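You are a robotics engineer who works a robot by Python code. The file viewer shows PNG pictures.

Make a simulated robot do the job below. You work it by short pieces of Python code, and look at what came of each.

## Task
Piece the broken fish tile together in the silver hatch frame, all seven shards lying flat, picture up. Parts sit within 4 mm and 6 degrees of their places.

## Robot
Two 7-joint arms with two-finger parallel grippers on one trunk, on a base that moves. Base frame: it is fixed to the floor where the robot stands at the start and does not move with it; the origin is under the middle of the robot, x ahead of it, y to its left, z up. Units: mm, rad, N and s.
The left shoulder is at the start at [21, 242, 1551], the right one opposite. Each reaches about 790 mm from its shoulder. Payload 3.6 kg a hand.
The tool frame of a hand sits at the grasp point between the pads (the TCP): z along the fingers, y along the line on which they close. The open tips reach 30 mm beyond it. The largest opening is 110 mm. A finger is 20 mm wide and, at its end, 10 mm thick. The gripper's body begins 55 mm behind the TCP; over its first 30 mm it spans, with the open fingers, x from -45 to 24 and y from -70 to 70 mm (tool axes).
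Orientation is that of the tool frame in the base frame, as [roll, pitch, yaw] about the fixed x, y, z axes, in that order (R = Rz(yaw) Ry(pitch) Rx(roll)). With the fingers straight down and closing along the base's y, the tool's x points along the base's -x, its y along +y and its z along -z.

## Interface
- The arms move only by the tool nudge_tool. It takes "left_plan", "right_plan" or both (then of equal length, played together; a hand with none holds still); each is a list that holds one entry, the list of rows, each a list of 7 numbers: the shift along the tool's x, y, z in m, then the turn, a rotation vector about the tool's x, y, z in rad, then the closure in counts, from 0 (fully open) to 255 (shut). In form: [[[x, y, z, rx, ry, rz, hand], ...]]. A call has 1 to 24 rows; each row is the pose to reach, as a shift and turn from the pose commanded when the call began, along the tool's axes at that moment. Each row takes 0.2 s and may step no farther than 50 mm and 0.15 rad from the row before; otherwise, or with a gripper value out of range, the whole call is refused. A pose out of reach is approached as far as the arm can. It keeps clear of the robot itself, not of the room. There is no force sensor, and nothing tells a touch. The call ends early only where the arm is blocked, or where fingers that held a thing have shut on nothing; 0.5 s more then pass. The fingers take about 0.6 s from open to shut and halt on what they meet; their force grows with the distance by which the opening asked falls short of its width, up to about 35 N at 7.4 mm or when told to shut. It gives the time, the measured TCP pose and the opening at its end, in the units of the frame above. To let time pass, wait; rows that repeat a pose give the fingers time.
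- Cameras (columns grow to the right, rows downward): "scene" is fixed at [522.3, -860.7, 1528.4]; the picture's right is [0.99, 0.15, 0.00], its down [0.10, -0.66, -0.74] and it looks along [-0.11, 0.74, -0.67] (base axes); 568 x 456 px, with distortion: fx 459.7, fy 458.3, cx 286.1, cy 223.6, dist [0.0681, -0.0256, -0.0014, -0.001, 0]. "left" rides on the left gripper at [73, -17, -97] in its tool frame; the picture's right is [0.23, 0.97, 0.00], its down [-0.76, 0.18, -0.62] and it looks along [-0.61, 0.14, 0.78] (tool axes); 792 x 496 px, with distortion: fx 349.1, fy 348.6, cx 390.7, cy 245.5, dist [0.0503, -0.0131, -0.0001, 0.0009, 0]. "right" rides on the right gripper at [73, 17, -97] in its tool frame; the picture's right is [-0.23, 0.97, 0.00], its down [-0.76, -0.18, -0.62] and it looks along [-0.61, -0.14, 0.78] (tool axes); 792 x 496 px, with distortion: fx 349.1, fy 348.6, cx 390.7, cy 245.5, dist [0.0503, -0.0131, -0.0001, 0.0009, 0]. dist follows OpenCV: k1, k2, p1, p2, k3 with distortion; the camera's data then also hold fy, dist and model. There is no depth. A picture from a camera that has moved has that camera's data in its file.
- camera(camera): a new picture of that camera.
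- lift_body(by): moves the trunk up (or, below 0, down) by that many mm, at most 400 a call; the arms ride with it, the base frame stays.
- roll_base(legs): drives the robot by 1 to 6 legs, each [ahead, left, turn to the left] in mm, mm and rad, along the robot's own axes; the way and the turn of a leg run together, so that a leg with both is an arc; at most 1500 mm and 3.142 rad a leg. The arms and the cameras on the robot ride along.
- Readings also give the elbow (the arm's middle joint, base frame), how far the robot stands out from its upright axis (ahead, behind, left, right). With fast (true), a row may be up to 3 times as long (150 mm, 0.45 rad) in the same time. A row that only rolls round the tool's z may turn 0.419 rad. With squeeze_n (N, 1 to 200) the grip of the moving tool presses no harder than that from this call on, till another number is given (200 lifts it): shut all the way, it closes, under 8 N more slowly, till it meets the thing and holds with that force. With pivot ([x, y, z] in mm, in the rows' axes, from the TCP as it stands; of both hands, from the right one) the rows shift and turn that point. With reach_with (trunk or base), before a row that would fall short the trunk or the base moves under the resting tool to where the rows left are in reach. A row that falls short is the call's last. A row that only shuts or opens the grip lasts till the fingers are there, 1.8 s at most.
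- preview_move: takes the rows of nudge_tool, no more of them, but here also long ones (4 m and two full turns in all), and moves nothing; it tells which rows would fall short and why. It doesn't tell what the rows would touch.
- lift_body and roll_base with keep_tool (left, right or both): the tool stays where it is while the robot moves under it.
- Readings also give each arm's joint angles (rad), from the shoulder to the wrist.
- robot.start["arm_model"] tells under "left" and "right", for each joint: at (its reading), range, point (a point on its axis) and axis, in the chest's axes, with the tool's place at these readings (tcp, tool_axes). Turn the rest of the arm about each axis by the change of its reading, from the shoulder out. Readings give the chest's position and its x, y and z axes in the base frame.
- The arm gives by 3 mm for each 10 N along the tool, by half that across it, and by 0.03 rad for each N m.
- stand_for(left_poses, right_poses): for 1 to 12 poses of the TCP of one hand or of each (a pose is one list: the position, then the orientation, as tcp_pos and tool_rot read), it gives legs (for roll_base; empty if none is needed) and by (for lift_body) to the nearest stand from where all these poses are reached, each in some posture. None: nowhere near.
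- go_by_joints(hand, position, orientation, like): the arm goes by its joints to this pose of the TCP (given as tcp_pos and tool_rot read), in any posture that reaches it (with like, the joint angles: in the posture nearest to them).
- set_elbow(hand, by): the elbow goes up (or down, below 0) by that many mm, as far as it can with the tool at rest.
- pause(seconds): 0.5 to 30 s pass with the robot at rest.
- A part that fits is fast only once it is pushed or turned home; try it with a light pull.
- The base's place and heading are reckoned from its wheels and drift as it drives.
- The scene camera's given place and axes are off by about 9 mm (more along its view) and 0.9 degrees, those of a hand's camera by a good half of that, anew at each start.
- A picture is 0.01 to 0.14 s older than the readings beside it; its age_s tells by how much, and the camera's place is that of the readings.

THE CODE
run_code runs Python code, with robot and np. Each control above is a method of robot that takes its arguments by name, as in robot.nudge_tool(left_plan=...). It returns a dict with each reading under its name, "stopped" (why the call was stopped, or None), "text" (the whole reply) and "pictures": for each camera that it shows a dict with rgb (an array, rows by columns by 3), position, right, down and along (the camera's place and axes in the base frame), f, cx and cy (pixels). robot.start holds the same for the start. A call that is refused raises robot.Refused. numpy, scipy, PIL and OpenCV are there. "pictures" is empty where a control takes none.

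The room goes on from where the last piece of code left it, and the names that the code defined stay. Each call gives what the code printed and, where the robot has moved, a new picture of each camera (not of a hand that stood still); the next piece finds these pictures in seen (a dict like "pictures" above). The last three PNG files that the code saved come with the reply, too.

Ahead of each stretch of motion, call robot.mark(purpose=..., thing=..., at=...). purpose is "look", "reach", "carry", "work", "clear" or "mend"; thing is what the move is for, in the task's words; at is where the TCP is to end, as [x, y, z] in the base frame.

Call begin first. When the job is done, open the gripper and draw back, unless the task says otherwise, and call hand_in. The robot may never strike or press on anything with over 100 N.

Request:
begin()

```text
The code runs in /workdir/runs/start0.
clock: 0.0
left_tcp_pos: [393.8, 121.1, 1082.8]
left_tool_rot: [3.141, -0.001, 3.141]
left_grip_width: 110.0
left_joint angles: [0.222, -0.112, -0.262, 1.496, 0.702, -2.157, 1.023]
left_elbow: [114.8, 198.8, 1257.7]
right_tcp_pos: [247.2, -515.2, 1043.2]
right_tool_rot: [-3.141, 0.001, 3.141]
right_grip_width: 110.0
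right_joint angles: [-0.291, 1.031, -0.202, 1.511, 1.365, -1.264, 0.41]
right_elbow: [0.8, -508.6, 1384.4]
trunk travel left (down, up): [-664.0, 99.0]
robot x, y, heading: [1.0, -3.1, 0.002]
stands out: [452.0, 275.0, 300.0, 587.0]
chest position: [2.2, -0.9, 1550.1]
chest axes: [[1.0, 0.0, -0.0026], [0.0, 1.0, 0.0002], [0.0026, -0.0002, 1.0]]
at 0 s; pictures: scene, right, left
```

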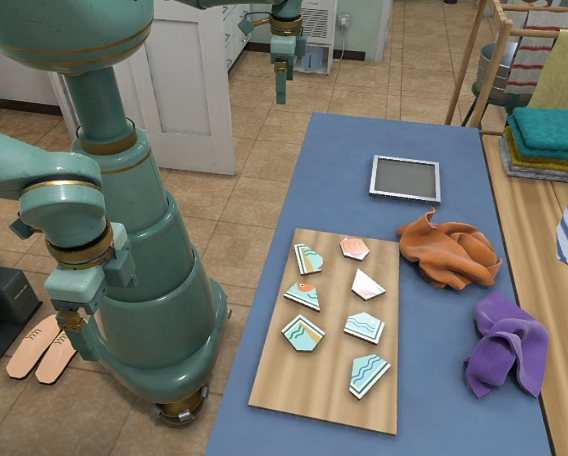

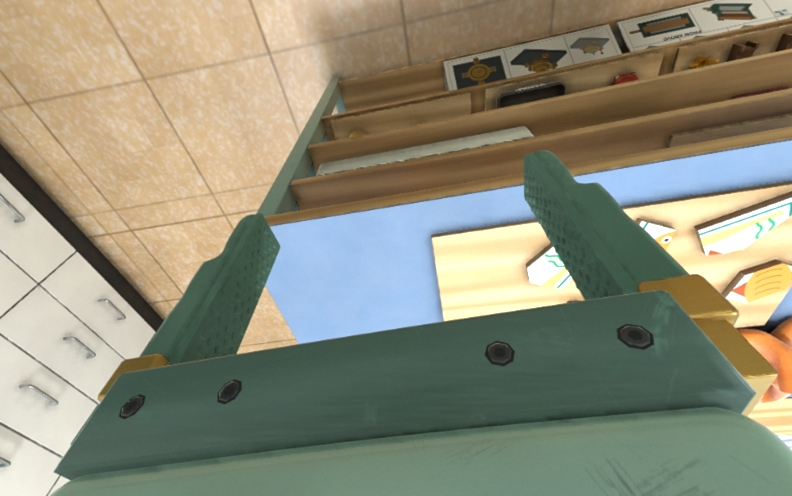

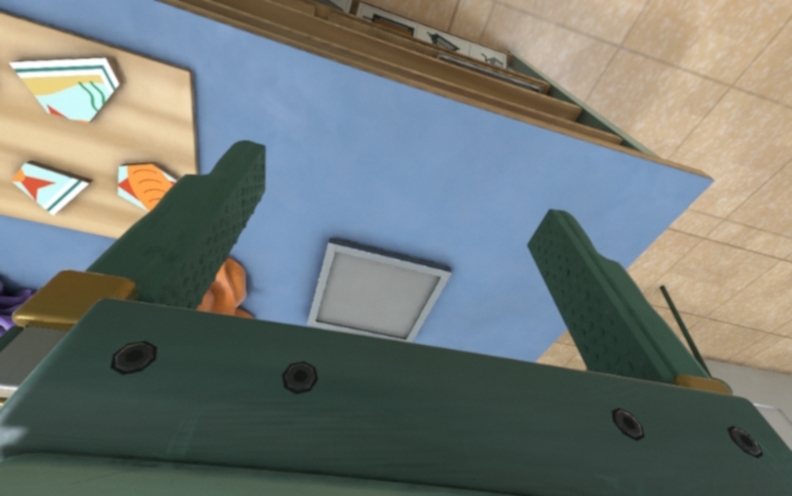

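```python
import cv2, json
from PIL import Image
s=robot.start
print(s.keys())
for k,v in s['pictures'].items():
    print(k,{a:(b if a!='rgb' else b.shape) for a,b in v.items()})
print(s['arm_model'])
print(s['text'])
def save(name,img,sc=1,crop=None):
    if crop is not None:
        x0,y0,x1,y1=crop; img=img[y0:y1,x0:x1]
    if sc!=1: img=cv2.resize(img,None,fx=sc,fy=sc,interpolation=cv2.INTER_CUBIC)
    Image.fromarray(np.ascontiguousarray(img)).save(name)
P0=s['pictures']
save('a.png',P0['scene']['rgb'],5,(240,215,420,440))
save('b.png',P0['scene']['rgb'],8,(355,140,455,215))
save('c.png',P0['left']['rgb'],4,(0,30,250,250))
```

```text
dict_keys(['stopped', 'text', 'clock', 'left_tcp_pos', 'left_tool_rot', 'left_grip_width', 'left_joint angles', 'left_elbow', 'right_tcp_pos', 'right_tool_rot', 'right_grip_width', 'right_joint angles', 'right_elbow', 'trunk travel left (down, up)', 'robot x, y, heading', 'stands out', 'chest position', 'chest axes', 'pictures', 'arm_model'])
scene {'position': array([ 522.3, -860.7, 1528.4]), 'right': array([0.9892, 0.1467, 0.    ]), 'down': array([ 0.0981, -0.6617, -0.7434]), 'along': array([-0.109 ,  0.7353, -0.6689]), 'f': 459.7, 'cx': 286.1, 'cy': 223.6, 'fy': 458.3, 'dist': array([ 0.0681, -0.0256, -0.0014, -0.001 ,  0.    ]), 'model': 'radial', 'age_s': 0.123, 'rgb': (456, 568, 3)}
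right {'position': array([ 173.8, -501. , 1140.5]), 'right': array([2.274e-01, 9.738e-01, 7.000e-04]), 'down': array([ 0.7618, -0.1783,  0.6228]), 'along': array([ 0.6066, -0.1412, -0.7824]), 'f': 349.1, 'cx': 390.7, 'cy': 245.5, 'fy': 348.6, 'dist': array([ 0.0503, -0.0131, -0.0001,  0.0009,  0.    ]), 'model': 'radial', 'age_s': 0.105, 'rgb': (496, 792, 3)}
left {'position': array([ 321.8,  102.1, 1182.2]), 'right': array([-2.271e-01,  9.739e-01, -6.000e-04]), 'down': array([0.7617, 0.178 , 0.623 ]), 'along': array([ 0.6068,  0.141 , -0.7822]), 'f': 349.1, 'cx': 390.7, 'cy': 245.5, 'fy': 348.6, 'dist': array([ 0.0503, -0.0131, -0.0001,  0.0009,  0.    ]), 'model': 'radial', 'age_s': 0.107, 'rgb': (496, 792, 3)}
{'left': {'at': [0.22131, -0.11205, -0.26215, 1.49592, 0.70092, -2.1574, 1.02294], 'range': [[-1.15192, 2.96706], [-0.40143, 2.56563], [-2.56563, 2.56563], [0.03491, 2.51327], [-2.86234, 2.86234], [-2.86234, 2.86234], [-3.00197, 3.00197]], 'point': [[19.6, 174.0, 0.2], [19.6, 242.0, 0.2], [40.1, 231.5, -90.5], [115.0, 199.6, -295.2], [206.9, 172.4, -308.5], [392.8, 120.5, -275.8], [393.0, 120.5, -330.8]], 'axis': [[0.0, -1.0, 0.0002], [0.9756, 0.0, 0.2197], [-0.2183, 0.112, 0.9694], [-0.2765, -0.9598, 0.0487], [-0.9496, 0.2651, -0.1674], [-0.7405, -0.4509, 0.4984], [-0.0025, 0.0003, 1.0]], 'slides': [False, False, False, False, False, False, False], 'tcp': [393.3, 120.5, -465.8], 'tool_axes': [[-1.0, 0.0, -0.0025], [0.0, 1.0, -0.0003], [0.0025, -0.0003, -1.0]]}, 'right': {'at': [-0.29112, 1.03132, -0.20298, 1.51093, 1.36467, -1.26309, 0.41068], 'range': [[-1.15192, 2.96706], [-0.40143, 2.56563], [-2.56563, 2.56563], [0.03491, 2.51327], [-2.86234, 2.86234], [-2.86234, 2.86234], [-3.00197, 3.00197]], 'point': [[19.6, -173.4, 0.3], [19.6, -241.4, 0.3], [5.9, -321.7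, -45.7], [-0.4, -506.1, -166.2], [74.7, -526.5, -223.5], [246.7, -516.3, -316.6], [246.8, -516.3, -371.6]], 'axis': [[0.0, -1.0, 0.0002], [-0.958, 0.0001, 0.2869], [-0.1474, -0.8581, -0.4919], [0.4342, -0.503, 0.7473], [0.8783, 0.052, -0.4753], [0.3465, -0.7944, -0.4989], [0.0023, -0.0007, -1.0]], 'slides': [False, False, False, False, False, False, False], 'tcp': [247.1, -516.4, -506.6], 'tool_axes': [[-1.0, 0.0003, -0.0023], [0.0003, 1.0, -0.0007], [0.0023, -0.0007, -1.0]]}}
clock: 0.0
left_tcp_pos: [393.8, 121.1, 1082.8]
left_tool_rot: [3.141, -0.001, 3.141]
left_grip_width: 110.0
left_joint angles: [0.222, -0.112, -0.262, 1.496, 0.702, -2.157, 1.023]
left_elbow: [114.8, 198.8, 1257.7]
right_tcp_pos: [247.2, -515.2, 1043.2]
right_tool_rot: [-3.141, 0.001, 3.141]
right_grip_width: 110.0
right_joint angles: [-0.291, 1.031, -0.202, 1.511, 1.365, -1.264, 0.41]
right_elbow: [0.8, -508.6, 1384.4]
trunk travel left (down, up): [-664.0, 99.0]
robot x, y, heading: [1.0, -3.1, 0.002]
stands out: [452.0, 275.0, 300.0, 587.0]
chest position: [2.2, -0.9, 1550.1]
chest axes: [[1.0, 0.0, -0.0026], [0.0, 1.0, 0.0002], [0.0026, -0.0002, 1.0]]
at 0 s; pictures: a.png, b.png, c.png
```

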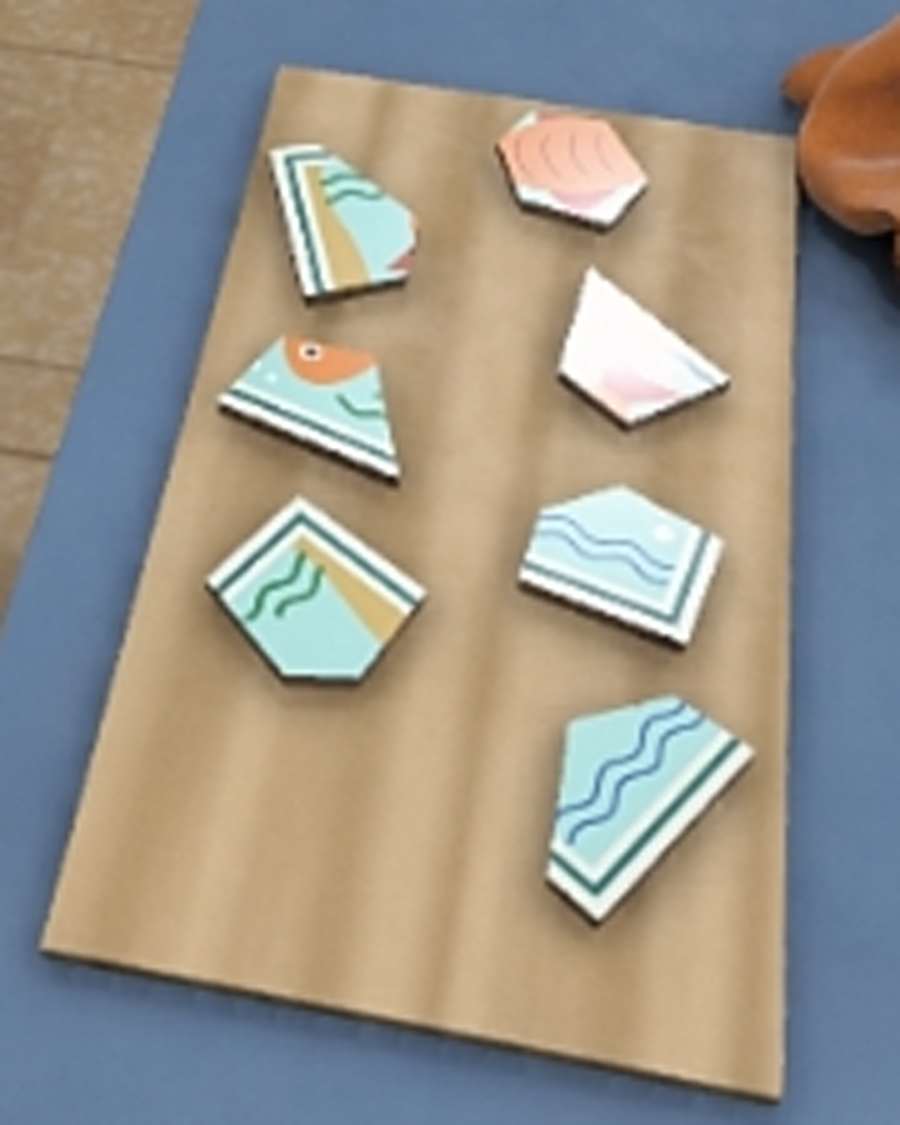

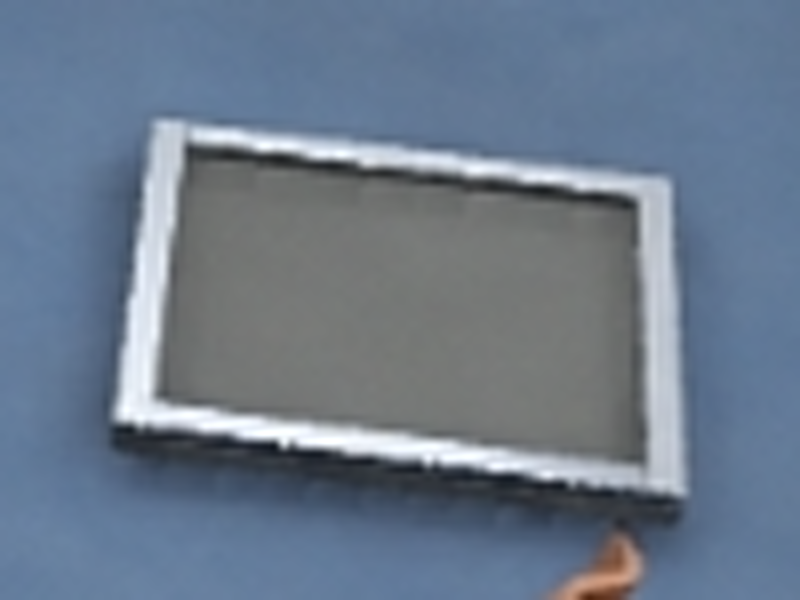

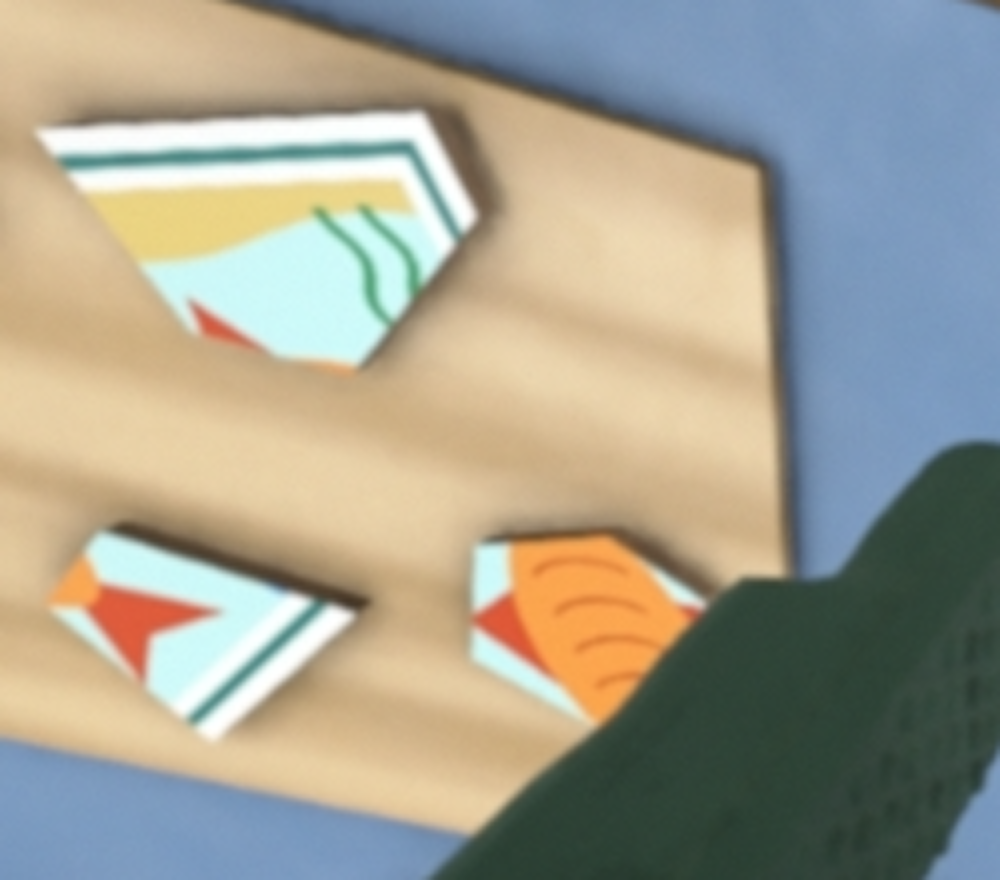

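```python
save('a.png',P0['left']['rgb'],6,(295,225,465,350))
save('b.png',P0['right']['rgb'],3,(420,170,792,340))
def K(c): return np.array([[c['f'],0,c['cx']],[0,c['fy'],c['cy']],[0,0,1.]])
def Rc(c): return np.array([c['right'],c['down'],c['along']]).T
def ray(c,uv):
    uv=np.asarray(uv,float).reshape(-1,1,2)
    n=cv2.undistortPointsIter(uv,K(c),np.array(c['dist']),None,None,(cv2.TERM_CRITERIA_COUNT|cv2.TERM_CRITERIA_EPS,50,1e-9)).reshape(-1,2)
    d=np.c_[n,np.ones(len(n))]@Rc(c).T
    return d/np.linalg.norm(d,axis=1,keepdims=True)
def onz(c,uv,z):
    d=ray(c,uv); p=np.array(c['position'])
    return p+d*((z-p[2])/d[:,2])[:,None]
def proj(c,X):
    X=np.asarray(X,float).reshape(-1,3)
    q=(X-np.array(c['position']))@Rc(c)
    x=q[:,0]/q[:,2];y=q[:,1]/q[:,2]
    k1,k2,p1,p2,k3=c['dist']; r2=x*x+y*y
    f=1+k1*r2+k2*r2**2+k3*r2**3
    xd=x*f+2*p1*x*y+p2*(r2+2*x*x); yd=y*f+p1*(r2+2*y*y)+2*p2*x*y
    return np.c_[c['f']*xd+c['cx'],c['fy']*yd+c['cy']]
def tri(obs):
    A=np.zeros((3,3));b=np.zeros(3)
    for c,uv in obs:
        d=ray(c,uv)[0];M=np.eye(3)-np.outer(d,d);A+=M;b+=M@np.array(c['position'])
    X=np.linalg.solve(A,b)
    return X,[np.round(proj(c,X)[0]-uv,1) for c,uv in obs]
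def un(p,sc,x0,y0): return ((p[0]+.5)/sc-.5+x0,(p[1]+.5)/sc-.5+y0)
S,L,Rr=P0['scene'],P0['left'],P0['right']
print('board',tri([(S,un((281,66),5,240,215)),(L,un((760,168),4,0,30))]))
print('board2',tri([(S,un((42,946),5,240,215)),(Rr,(432,237))]))
print('shard corner',tri([(S,un((270,150),5,240,215)),(L,un((424,112),4,0,30))]))
print('shard corner',tri([(S,un((306,298),5,240,215)),(L,un((37,130),4,0,30))]))
print('tail',tri([(S,un((592,266),5,240,215)),(L,un((358,613),4,0,30))]))
print('tail',tri([(S,un((730,382),5,240,215)),(L,un((212,742),4,0,30))]))
print('frame',tri([(S,un((113,418),8,355,140)),(L,(328,243))]))
print('frame',tri([(S,un((153,120),8,355,140)),(L,(451,272))]))
```

```text
board (array([438.07339161, -71.77229448, 804.93705602]), [array([ 4.2, -1. ]), array([ -3.7, -11.9])])
board2 (array([ 413.10451956, -514.02942051,  825.17020844]), [array([ 2.1, -3. ]), array([-4.5, -1.9])])
shard corner (array([ 441.41317215, -139.02223924,  815.23971592]), [array([ 4.2, -0.9]), array([ -5., -12.])])
shard corner (array([ 467.2295176 , -224.10372662,  815.65557563]), [array([ 4.1, -0.8]), array([ -5.8, -10.8])])
tail (array([ 583.18481044, -188.10935796,  817.9607784 ]), [array([ 4.1, -1.8]), array([-3.2, -8.2])])
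tail (array([ 639.76391833, -241.60542802,  817.81090077]), [array([ 4.6, -2.2]), array([-3.2, -8.2])])
frame (array([603.02530577,  81.35236953, 818.99286517]), [array([ 4.1, -3.2]), array([-2.2, -9.7])])
frame (array([612.38202278, 250.69147185, 822.42509799]), [array([ 3.4, -3.6]), array([-2.6, -9.3])])
at 0 s; pictures: a.png, b.png
```

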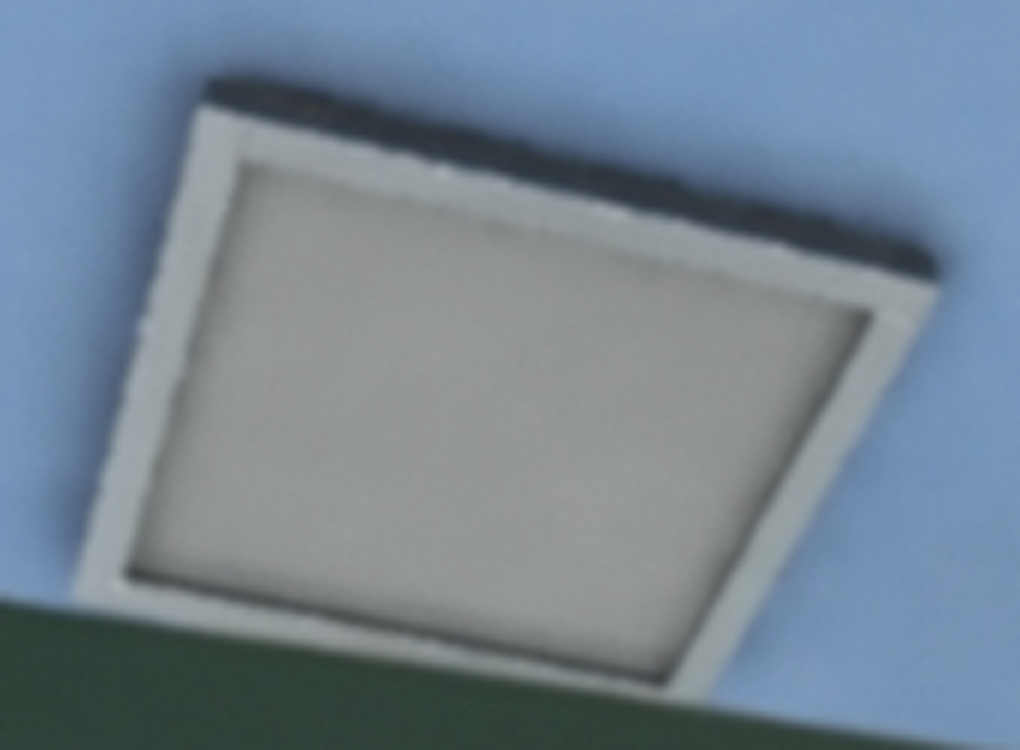

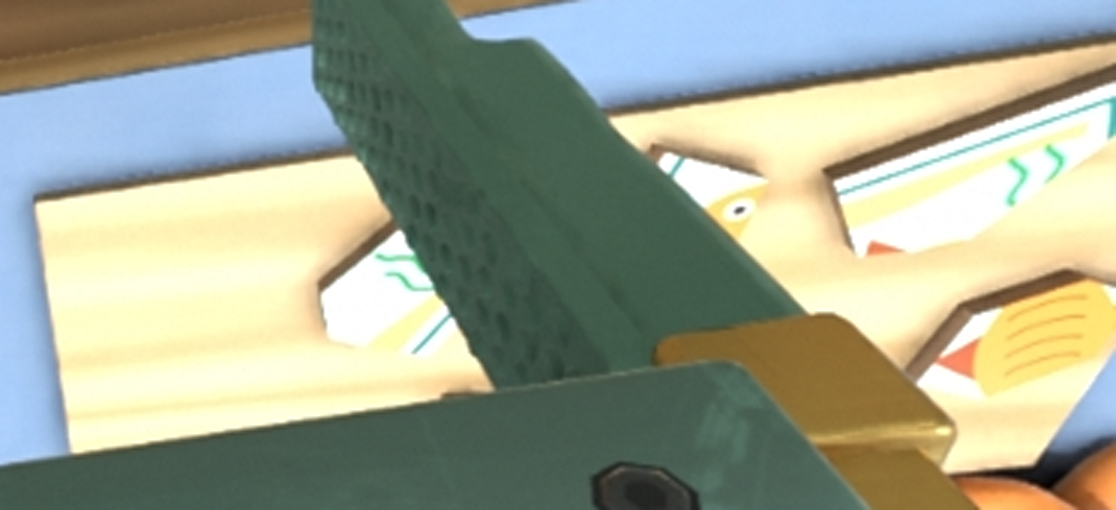

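```python
def grab(name,n=4):
    ims=[];c=None
    for i in range(n):
        r=robot.camera(camera=name); c=dict(r['pictures'][name]); ims.append(c['rgb'].astype(np.float32))
    c['rgb']=np.clip(np.mean(ims,0)+.5,0,255).astype(np.uint8)
    return c,r
S0,r=grab('scene',8)
print({k:v for k,v in r.items() if k!='pictures'})
L0,r=grab('left',8); print(L0['position'],L0['along'])
R0,r=grab('right',8); print(R0['position'],R0['along'])
def rect(c,z,x0,x1,y0,y1,sc=3):
    # top view: image right = +x, image up = +y
    xs=x0+(np.arange(int((x1-x0)*sc))+.5)/sc; ys=y1-(np.arange(int((y1-y0)*sc))+.5)/sc
    X,Y=np.meshgrid(xs,ys)
    uv=proj(c,np.c_[X.ravel(),Y.ravel(),np.full(X.size,z)]).astype(np.float32)
    return cv2.remap(c['rgb'],uv[:,0].reshape(X.shape),uv[:,1].reshape(X.shape),cv2.INTER_CUBIC)
def grid(im,x0,x1,y0,y1,sc,step=20):
    im=im.copy()
    for x in range(int(np.ceil(x0/step)*step),int(x1),step):
        u=int((x-x0)*sc); cv2.line(im,(u,0),(u,8),(255,0,0),1); cv2.putText(im,str(x),(u-12,20),0,0.35,(255,0,0),1)
    for y in range(int(np.ceil(y0/step)*step),int(y1),step):
        v=int((y1-y)*sc); cv2.line(im,(0,v),(8,v),(255,0,0),1); cv2.putText(im,str(y),(10,v+4),0,0.35,(255,0,0),1)
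    return im
B=(410,690,-500,-60)
save('a.png',grid(rect(S0,815,*B,3),*B,3))
B2=(580,820,50,290)
save('b.png',np.hstack([grid(rect(S0,815,*B2,3),*B2,3),grid(rect(L0,815,*B2,3),*B2,3)]))
save('c.png',np.hstack([grid(rect(L0,815,*B,2),*B,2),grid(rect(R0,815,*B,2),*B,2)]))
```

```text
{'stopped': None, 'text': 'taken', 'taken': ''}
[ 321.8  102.1 1182.2] [ 0.6068  0.141  -0.7822]
[ 173.8 -501.  1140.5] [ 0.6066 -0.1412 -0.7824]
at 0 s; pictures: a.png, b.png, c.png
```

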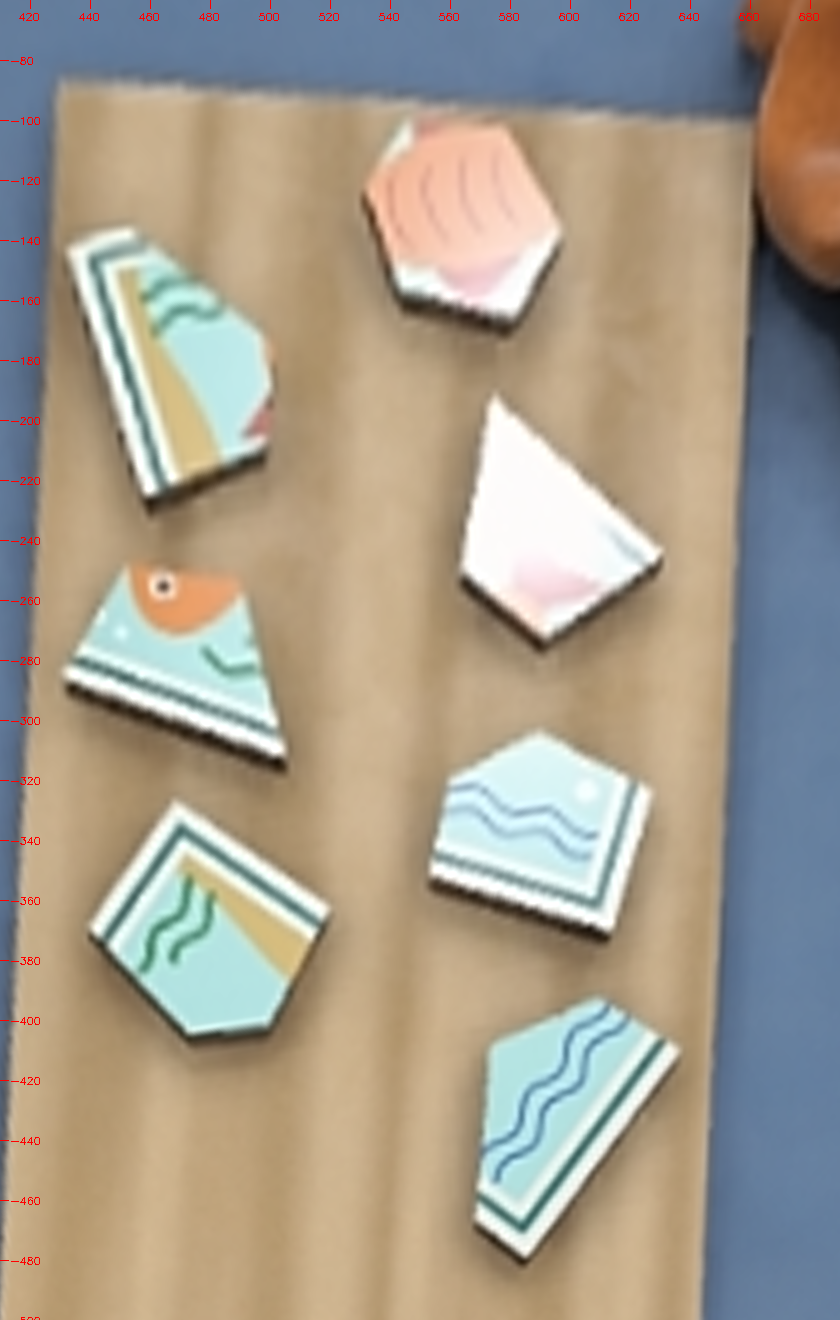

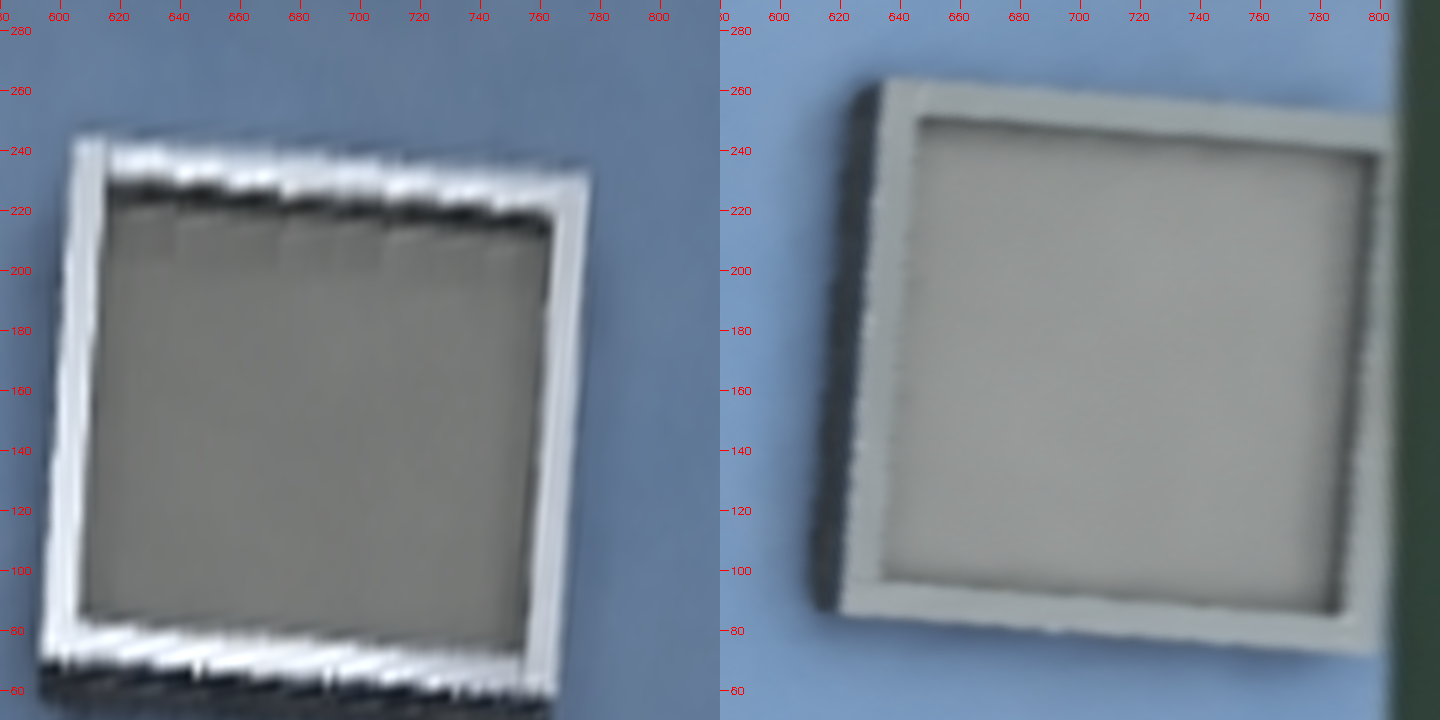

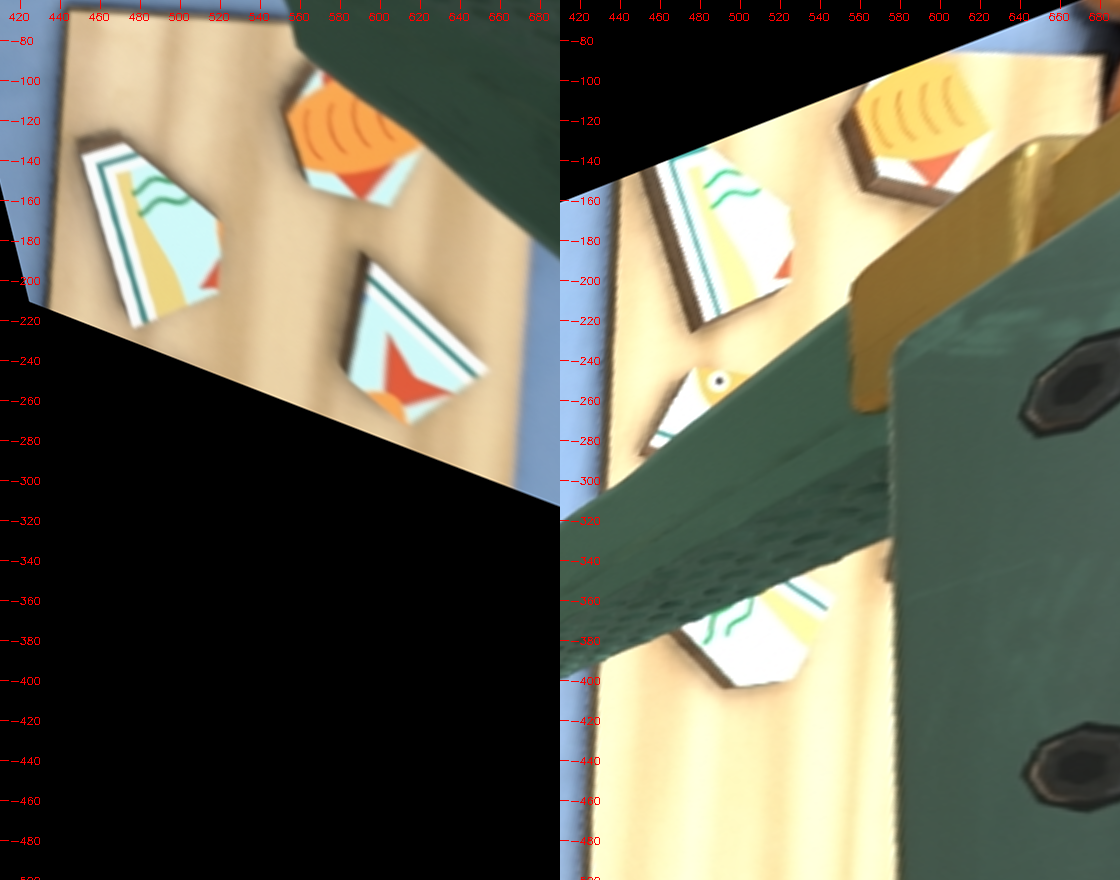

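```python
print('table edge L',onz(L0,[(160,2),(712,180),(540,360)],803))
print('table edge R',onz(R0,[(270,226),(790,141),(297,343)],803))
print('table edge S',onz(S0,[(313,113),(206,452),(478,128)],803))
print('base S',onz(S0,[(180,415),(228,315),(210,370),(222,330)],60), onz(S0,[(180,400),(226,300),(210,370),(222,330)],200))
pi=np.pi
for nm,kw in [('L frame',dict(left_poses=[[705,165,845,pi,0,pi]])),('L frame far',dict(left_poses=[[760,165,845,pi,0,pi]])),('R frame',dict(right_poses=[[705,165,845,pi,0,pi]])),
              ('R all',dict(right_poses=[[750,200,845,pi,0,pi],[610,-430,845,pi,0,pi],[480,-180,845,pi,0,pi]])),
              ('L all',dict(left_poses=[[750,200,845,pi,0,pi],[610,-430,845,pi,0,pi],[480,-180,845,pi,0,pi]])),
              ('R shards',dict(right_poses=[[610,-430,845,pi,0,pi],[480,-180,845,pi,0,pi],[580,-130,845,pi,0,pi]]))]:
    try:
        r=robot.stand_for(**kw); print(nm,r['text'])
    except Exception as e: print(nm,e)
```

```text
table edge L [[396.55334481 -88.04304489 803.        ]
 [434.61424323 514.66356756 803.        ]
 [816.7576552  500.00042737 803.        ]]
table edge R [[ 374.48950977 -693.55797729  803.        ]
 [ 397.62594271 -158.37475529  803.        ]
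 [ 593.28968228 -750.45322858  803.        ]]
table edge S [[ 411.53646753  474.68577425  803.        ]
 [ 360.74345173 -590.46850215  803.        ]
 [ 914.00121196  449.17562213  803.        ]]
base S [[  80.28645306 -215.04928123   60.        ]
 [ 137.471696    191.55844866   60.        ]
 [ 132.33032685  -46.96654558   60.        ]
 [ 131.85699969  120.68346429   60.        ]] [[ 107.67681017 -232.75945262  200.        ]
 [ 150.85102259  155.28012213  200.        ]
 [ 169.51076423 -124.54941375  200.        ]
 [ 169.08256496   27.11653089  200.        ]]
L frame legs: [[75.0, 0.0, 0.0]]
by: -600.0
L frame far legs: [[150.0, -75.0, 0.0]]
by: -500.0
R frame legs: [[150.0, 150.0, 0.0], [0.0, 0.0, 0.262]]
by: -400.0
R all legs: [[75.0, 150.0, 0.0], [0.0, 0.0, 0.262]]
by: -600.0
L all legs: [[150.0, -150.0, 0.0], [0.0, 0.0, -0.524]]
by: -400.0
R shards legs: [[75.0, -75.0, 0.0]]
by: -400.0
at 0 s; pictures: scene
```

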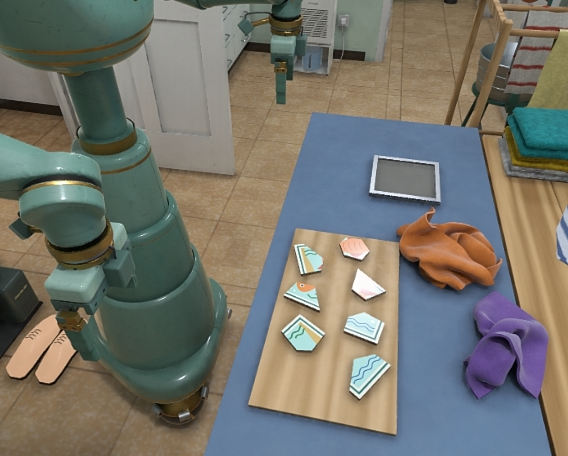

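```python
import matplotlib
```

```text
Traceback (most recent call last):
  File "code5", line 2, in <module>
    import matplotlib
ModuleNotFoundError: No module named 'matplotlib'
at 0 s; pictures: none, as the robot has not moved
```

```python
from scipy.optimize import least_squares
from scipy.spatial.transform import Rotation as Rot
pp={'A':[(68,247),(146,496),(270,447),(268,337),(133,228)],
'B':[(64,678),(286,757),(243,577),(128,563)],
'C':[(176,800),(90,929),(190,1036),(272,1026),(330,908)],
'D':[(408,120),(363,187),(397,291),(512,320),(563,230),(507,125)],
'E':[(664,553),(494,394),(460,567),(543,638)],
'F':[(610,928),(652,791),(541,730),(448,777),(430,873)],
'G':[(526,1259),(680,1048),(600,996),(490,1045),(474,1217)]}
W0={k:np.array([(410+u/3,-60-v/3) for u,v in p]) for k,p in pp.items()}
def area(p): return .5*np.sum(p[:,0]*np.roll(p[:,1],-1)-p[:,1]*np.roll(p[:,0],-1))
for k,p in W0.items():
    e=np.roll(p,-1,0)-p
    a=np.degrees(np.arctan2(e[:,1],e[:,0]))
    print(k,round(area(p)),np.round(np.linalg.norm(e,axis=1),1),np.round(180-(a-np.roll(a,1))%360))
save('a.png',S0['rgb'],4,(60,200,260,440))
save('b.png',np.hstack([cv2.resize(L0['rgb'][120:320,110:290],None,fx=4,fy=4,interpolation=cv2.INTER_CUBIC),cv2.resize(L0['rgb'][195:395,515:695],None,fx=4,fy=4,interpolation=cv2.INTER_CUBIC)]))
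save('c.png',np.hstack([cv2.resize(R0['rgb'][190:390,130:310],None,fx=4,fy=4,interpolation=cv2.INTER_CUBIC),cv2.resize(R0['rgb'][130:330,505:685],None,fx=4,fy=4,interpolation=cv2.INTER_CUBIC)]))
```

```text
A 3676 [87.  44.4 36.7 57.8 22.6] [ 89.  86. 111. 130. 125.]
B 2816 [78.5 61.7 38.6 43.9] [ 80.  57. 110. 112.]
C 3668 [51.7 48.8 27.5 43.8 62.7] [ 89. 103. 126. 123.  99.]
D 3145 [26.9 36.5 39.5 34.5 39.7 33. ] [121. 128. 122. 105. 122. 121.]
E 2803 [77.6 58.8 36.4 49.3] [ 78.  58. 119. 104.]
F 3205 [47.8 42.2 34.7 32.6 62.7] [ 90. 102. 124. 127.  96.]
G 3323 [87.1 31.8 40.1 57.6 22.3] [ 87.  87. 123. 119. 124.]
at 0 s; pictures: a.png, b.png, c.png
```

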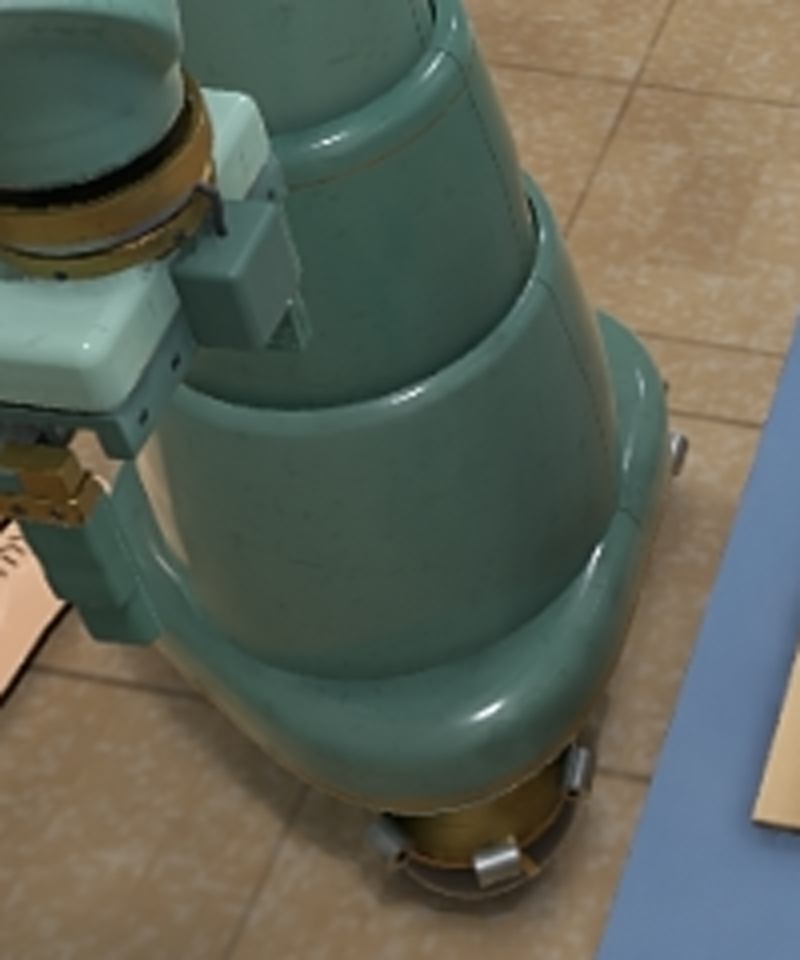

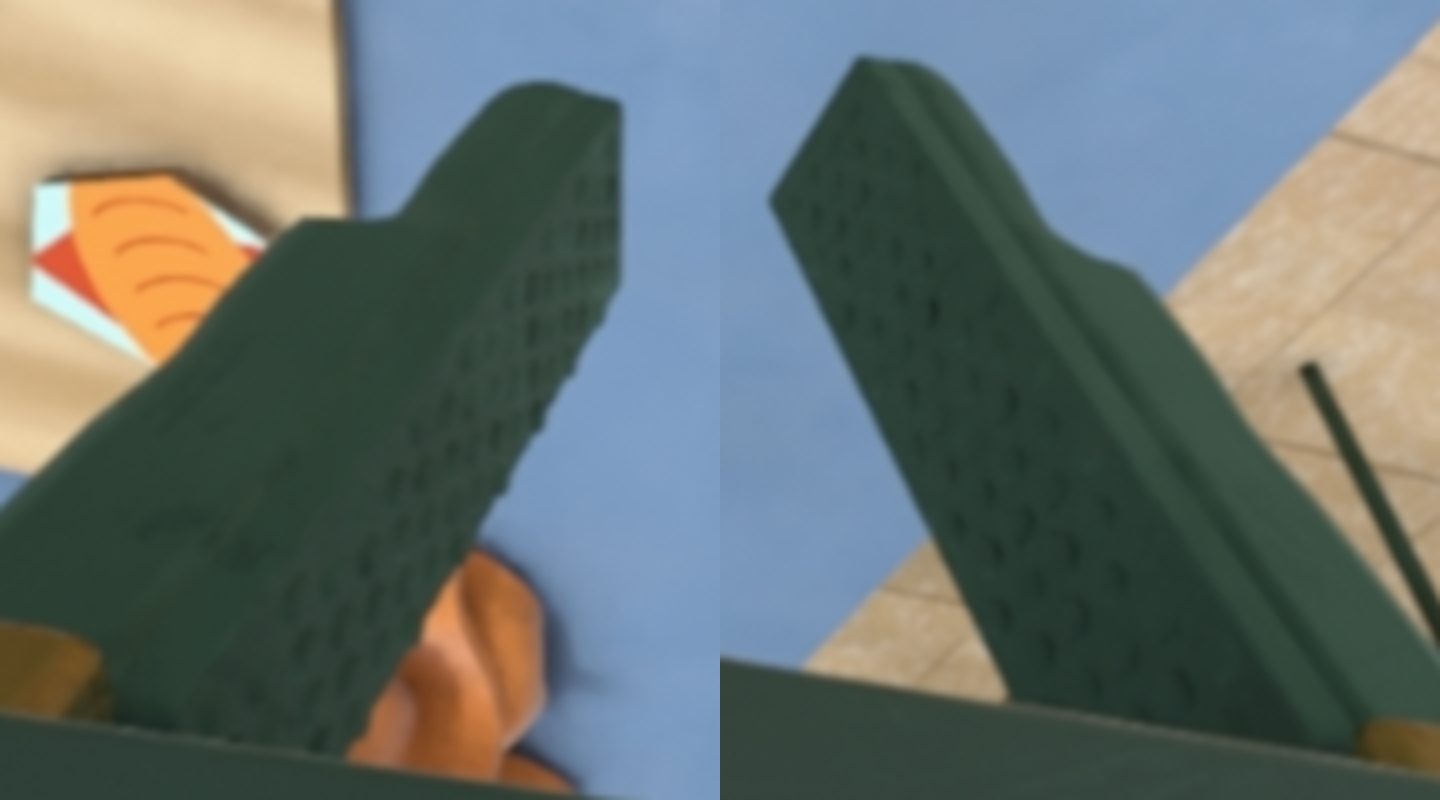

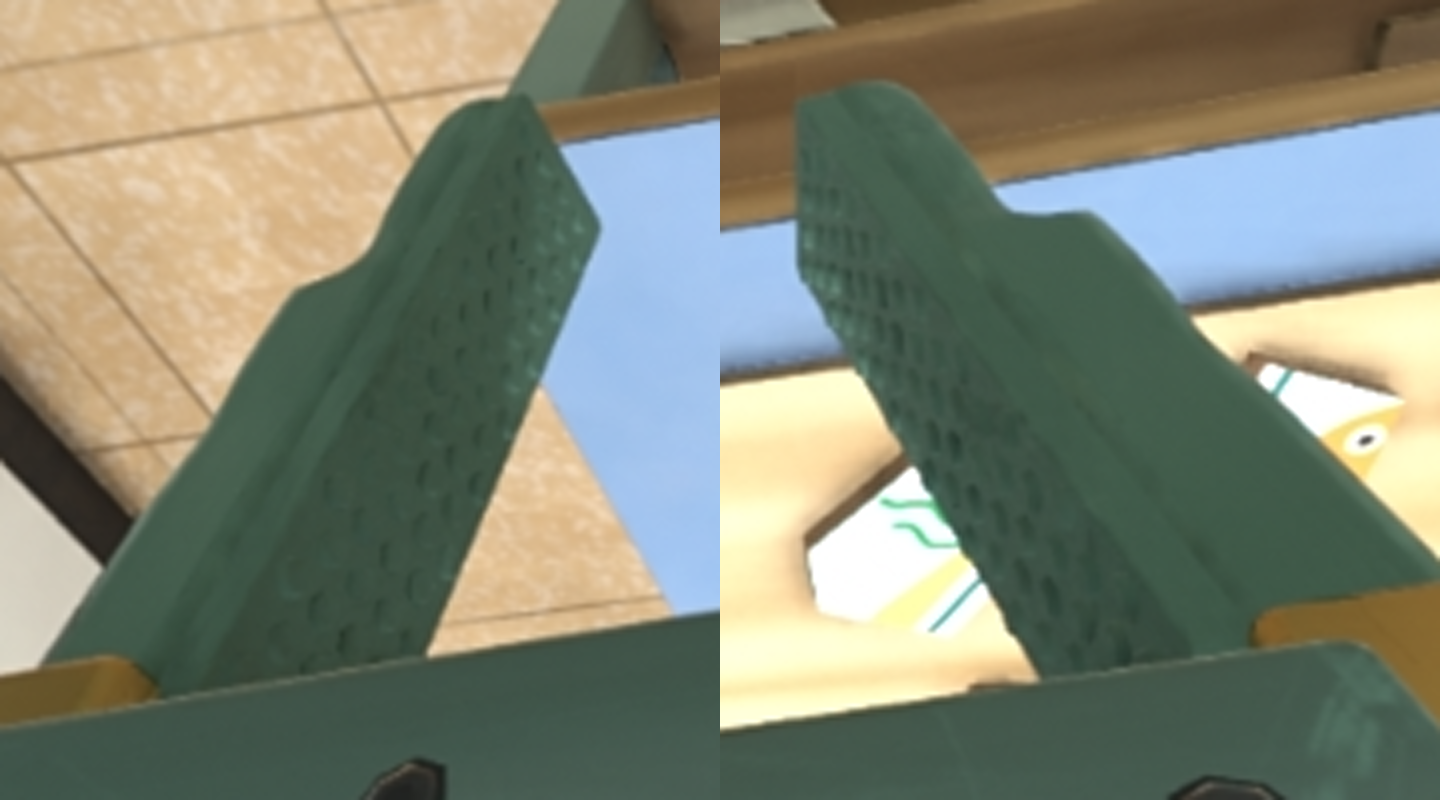

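```python
AM=robot.start['arm_model']['left']
def fk(q,AM=AM):
    T=np.eye(4); pts=[]
    for i in range(7):
        a=np.array(AM['axis'][i]);a=a/np.linalg.norm(a);p=np.array(AM['point'][i])
        pts.append(T[:3,:3]@p+T[:3,3])
        R=Rot.from_rotvec(a*(q[i]-AM['at'][i])).as_matrix()
        M=np.eye(4);M[:3,:3]=R;M[:3,3]=p-R@p;T=T@M
    return T[:3,:3]@np.array(AM['tcp'])+T[:3,3],T[:3,:3]@np.array(AM['tool_axes']).T,np.array(pts)
rng=np.array(AM['range'])
def Rz(a): return Rot.from_euler('z',a).as_matrix()
RD=np.diag([-1.,1,-1])
def Rtool(psi): return Rz(psi)@RD     # psi = heading the camera looks toward
def ik(p,R,q0,free7=True):
    lo=rng[:,0].copy()+.02;hi=rng[:,1].copy()-.02
    if free7: lo[6]=-9;hi[6]=9
    def f(q):
        a,b,_=fk(q); return np.r_[a-p,200*Rot.from_matrix(b@R.T).as_rotvec(),.5*(q-q0)[:6]]
    s=least_squares(f,np.clip(q0,lo+1e-3,hi-1e-3),bounds=(lo,hi)); return s.x,np.linalg.norm(s.fun[:6])
cen={'A':(490,-178),'B':(488,-275),'C':(497,-366),'D':(582,-125),'E':(608,-233),'F':(608,-335),'G':(615,-430),'f1':(750,212),'f2':(745,130),'f3':(660,210),'f4':(655,130)}
for base,hd,by in [((88,-186),-45,-330),((105,-230),-32,-350)]:
  print(base,hd,by)
  h=np.radians(hd)
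  for k,c in cen.items():
    p=Rz(-h)@np.array([c[0]-base[0],c[1]-base[1],840-(1550+by)])
    q,e=ik(p,Rtool(-h),np.array([0.5,0.8,-0.5,1.4,0.7,-1.8,1.0]))
    print(k,np.round(q,2),round(e,1),np.round(Rz(h)@fk(q)[2][3]+[base[0],base[1],1550+by]))
CT=dict(L0); CT.update(position=np.array([73,-17,-97.]))
Rt0=Rot.from_euler('xyz',robot.start['left_tool_rot']).as_matrix()
Rn=Rt0.T@Rc(L0); print(Rn.T); CT.update(right=Rn[:,0],down=Rn[:,1],along=Rn[:,2])
print(proj(CT,[[10,-55,30],[-10,-55,30],[10,55,30],[-10,55,30]]))
print('wheel',onz(S0,[un((497,862),4,60,200),un((575,768),4,60,200),un((385,838),4,60,200),un((678,455),4,60,200)],50))
print('skirt',onz(S0,[un(p,4,60,200) for p in [(420,812),(520,785),(590,715),(640,560),(668,430),(300,770),(200,680)]],130))
```

```text
(88, -186) -45 -330
A [ 0.23  1.03 -0.72  2.2   1.49 -1.89  2.28] 0.0 [ 499.  110. 1053.]
B [ 0.47  0.72 -0.84  1.98  1.56 -2.12  2.42] 0.0 [ 500.   13. 1008.]
C [ 0.6   0.43 -0.81  1.66  1.52 -2.23  2.38] 0.0 [480. -80. 991.]
D [ 0.1   1.19 -0.51  1.99  1.56 -1.67  1.88] 0.0 [ 502.  145. 1096.]
E [ 0.44  0.81 -0.59  1.72  1.58 -2.03  1.98] 0.0 [ 508.   39. 1024.]
F [ 0.62  0.47 -0.58  1.43  1.45 -2.17  1.99] 0.0 [ 494.  -71. 1002.]
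G [ 0.82  0.13 -0.46  0.95  1.11 -2.06  1.77] 0.0 [ 466. -182. 1027.]
f1 [-0.04  0.93  0.72  0.89  1.31 -1.93  0.46] 0.0 [ 469.  147. 1049.]
f2 [-0.07  0.86  0.59  1.17  1.41 -2.03  0.77] 0.0 [ 456.  139. 1029.]
f3 [ 0.56  1.79 -1.61  1.42  2.32 -0.73  0.31] 0.0 [ 477.  207. 1254.]
f4 [ 0.42  1.78 -1.36  1.62  2.01 -0.75  0.73] 0.0 [ 487.  198. 1256.]
(105, -230) -32 -350
A [ 0.41  0.91 -0.84  2.19  1.6  -2.06  2.24] 0.0 [ 459.  110. 1018.]
B [ 0.61  0.61 -0.97  1.98  1.65 -2.22  2.4 ] 0.0 [477.  11. 989.]
C [ 0.69  0.31 -0.94  1.67  1.59 -2.31  2.37] 0.0 [465. -83. 977.]
D [ 0.35  1.01 -0.62  1.96  1.64 -1.95  1.84] 0.0 [ 457.  136. 1038.]
E [ 0.6   0.65 -0.71  1.69  1.62 -2.17  1.95] 0.0 [482.  26. 999.]
F [ 0.71  0.31 -0.67  1.4   1.47 -2.28  1.96] 0.0 [472. -84. 985.]
G [ 0.86 -0.05 -0.51  0.92  1.08 -2.12  1.72] 0.0 [ 449. -194. 1017.]
f1 [ 0.44  1.    0.13  0.71  1.36 -1.86  0.4 ] 0.0 [ 472.  137. 1062.]
f2 [ 0.31  0.96  0.05  1.05  1.51 -1.95  0.74] 0.0 [ 456.  139. 1041.]
f3 [-0.15  0.84  0.65  1.34  1.5  -2.16  0.7 ] 0.0 [ 374.  174. 1003.]
f4 [-0.21  0.89  0.44  1.55  1.61 -2.09  0.98] 0.0 [ 371.  185. 1013.]
[[ 0.22767643  0.97376458  0.00140478]
 [-0.76097099  0.17882104 -0.62365541]
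 [-0.60749823  0.14089636  0.78167653]]
[[254.24481384 144.08941558]
 [254.95030049 189.91113429]
 [524.09849238 201.72901712]
 [503.61203061 238.54690665]]
wheel [[  89.84252889 -209.33905956   50.        ]
 [ 129.49188148 -122.60051651   50.        ]
 [  -7.12585267 -202.4996902    50.        ]
 [ 137.33281038  206.98775472   50.        ]]
skirt [[  40.99020156 -214.4473658   130.        ]
 [ 111.61640341 -182.3680401   130.        ]
 [ 149.84523775 -116.36711451  130.        ]
 [ 152.36153017   33.42732545  130.        ]
 [ 141.90819397  176.09530945  130.        ]
 [ -65.4555903  -193.88532026  130.        ]
 [-178.21712965 -129.58768988  130.        ]]
at 0 s; pictures: none, as the robot has not moved
```

```python
print('cabinet foot R',onz(R0,[(337,77),(445,60),(618,24)],0))
print('cabinet foot R z100',onz(R0,[(337,77),(445,60),(618,24)],100))
print('cabinet foot L',onz(L0,[(510,52),(360,3)],0))
print('slippers',onz(S0,[(76,345),(52,316),(45,384),(8,372),(40,305)],0))
print('cloth',onz(S0,[(400,238),(410,224),(435,209),(400,255)],830))
save('a.png',R0['rgb'],2,(230,0,792,260))
```

```text
cabinet foot R [[ 393.44199182 -716.73244453    0.        ]
 [ 422.40963448 -396.69699496    0.        ]
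 [ 448.895093     68.66828615    0.        ]]
cabinet foot R z100 [[ 374.18359709 -697.8168422   100.        ]
 [ 400.61133247 -405.84237024  100.        ]
 [ 424.77452369   18.71929131  100.        ]]
cabinet foot L [[443.92270189 492.35277817   0.        ]
 [427.04185055  38.81180111   0.        ]]
slippers [[-412.63747048   19.18525521    0.        ]
 [-571.1481016   132.70024936    0.        ]
 [-441.43111848 -143.98128943    0.        ]
 [-595.19847311 -117.63563247    0.        ]
 [-647.26523941  177.63040544    0.        ]]
cloth [[ 661.90211263 -103.26518933  830.        ]
 [ 685.68714969  -53.39165594  830.        ]
 [ 745.64224826    8.5610818   830.        ]
 [ 660.06278761 -155.91573727  830.        ]]
at 0 s; pictures: a.png
```

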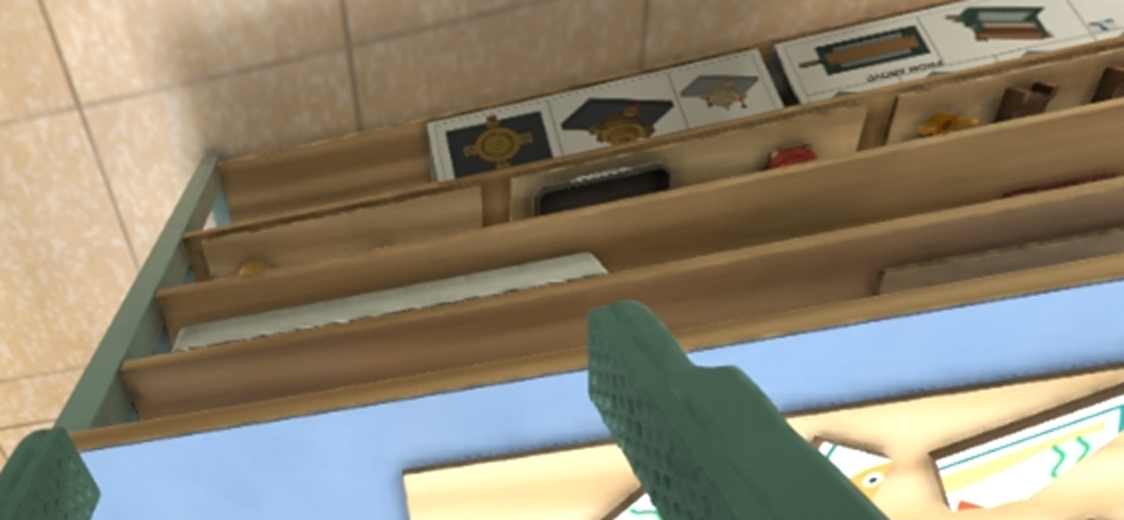

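```python
LOG=[]
def brief(r):
    print('stopped',r['stopped'],'| t',r.get('clock'),'| tcp',r['left_tcp_pos'],r['left_tool_rot'],'w',r['left_grip_width'],'\n q',r['left_joint angles'],'elbow',r['left_elbow'],'base',r['robot x, y, heading'],'chest',r['chest position'])
th=np.radians(-42)
M=np.array([[np.sin(th)/th,-(1-np.cos(th))/th],[(1-np.cos(th))/th,np.sin(th)/th]])
a,l=np.linalg.solve(M,[90,-195])
robot.mark(purpose='reach',thing='shards of the fish tile',at=[464,-369,1083])
r=robot.roll_base(legs=[[float(a),float(l),float(th)]])
print(r['text']); LOG.append(r)
```

```text
clock: 3.4
left_tcp_pos: [465.6, -357.7, 1083.4]
left_tool_rot: [3.141, -0.001, 2.431]
left_grip_width: 110.0
left_joint angles: [0.243, -0.044, -0.344, 1.496, 0.792, -2.157, 1.101]
left_elbow: [320.7, -104.5, 1257.6]
right_tcp_pos: [-60.8, -744.8, 1042.5]
right_tool_rot: [3.141, -0.002, 2.432]
right_grip_width: 110.0
right_joint angles: [-0.29, 1.031, -0.204, 1.51, 1.365, -1.264, 0.41]
right_elbow: [-241.1, -575.5, 1384.5]
trunk travel left (down, up): [-664.0, 99.0]
robot x, y, heading: [86.7, -186.4, -0.713]
stands out: [452.0, 323.0, 298.0, 588.0]
chest position: [90.8, -191.6, 1550.7]
chest axes: [[0.758, -0.6522, -0.003], [0.6522, 0.758, 0.0005], [0.0019, -0.0024, 1.0]]
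at 3 s; pictures: scene, right, left
```

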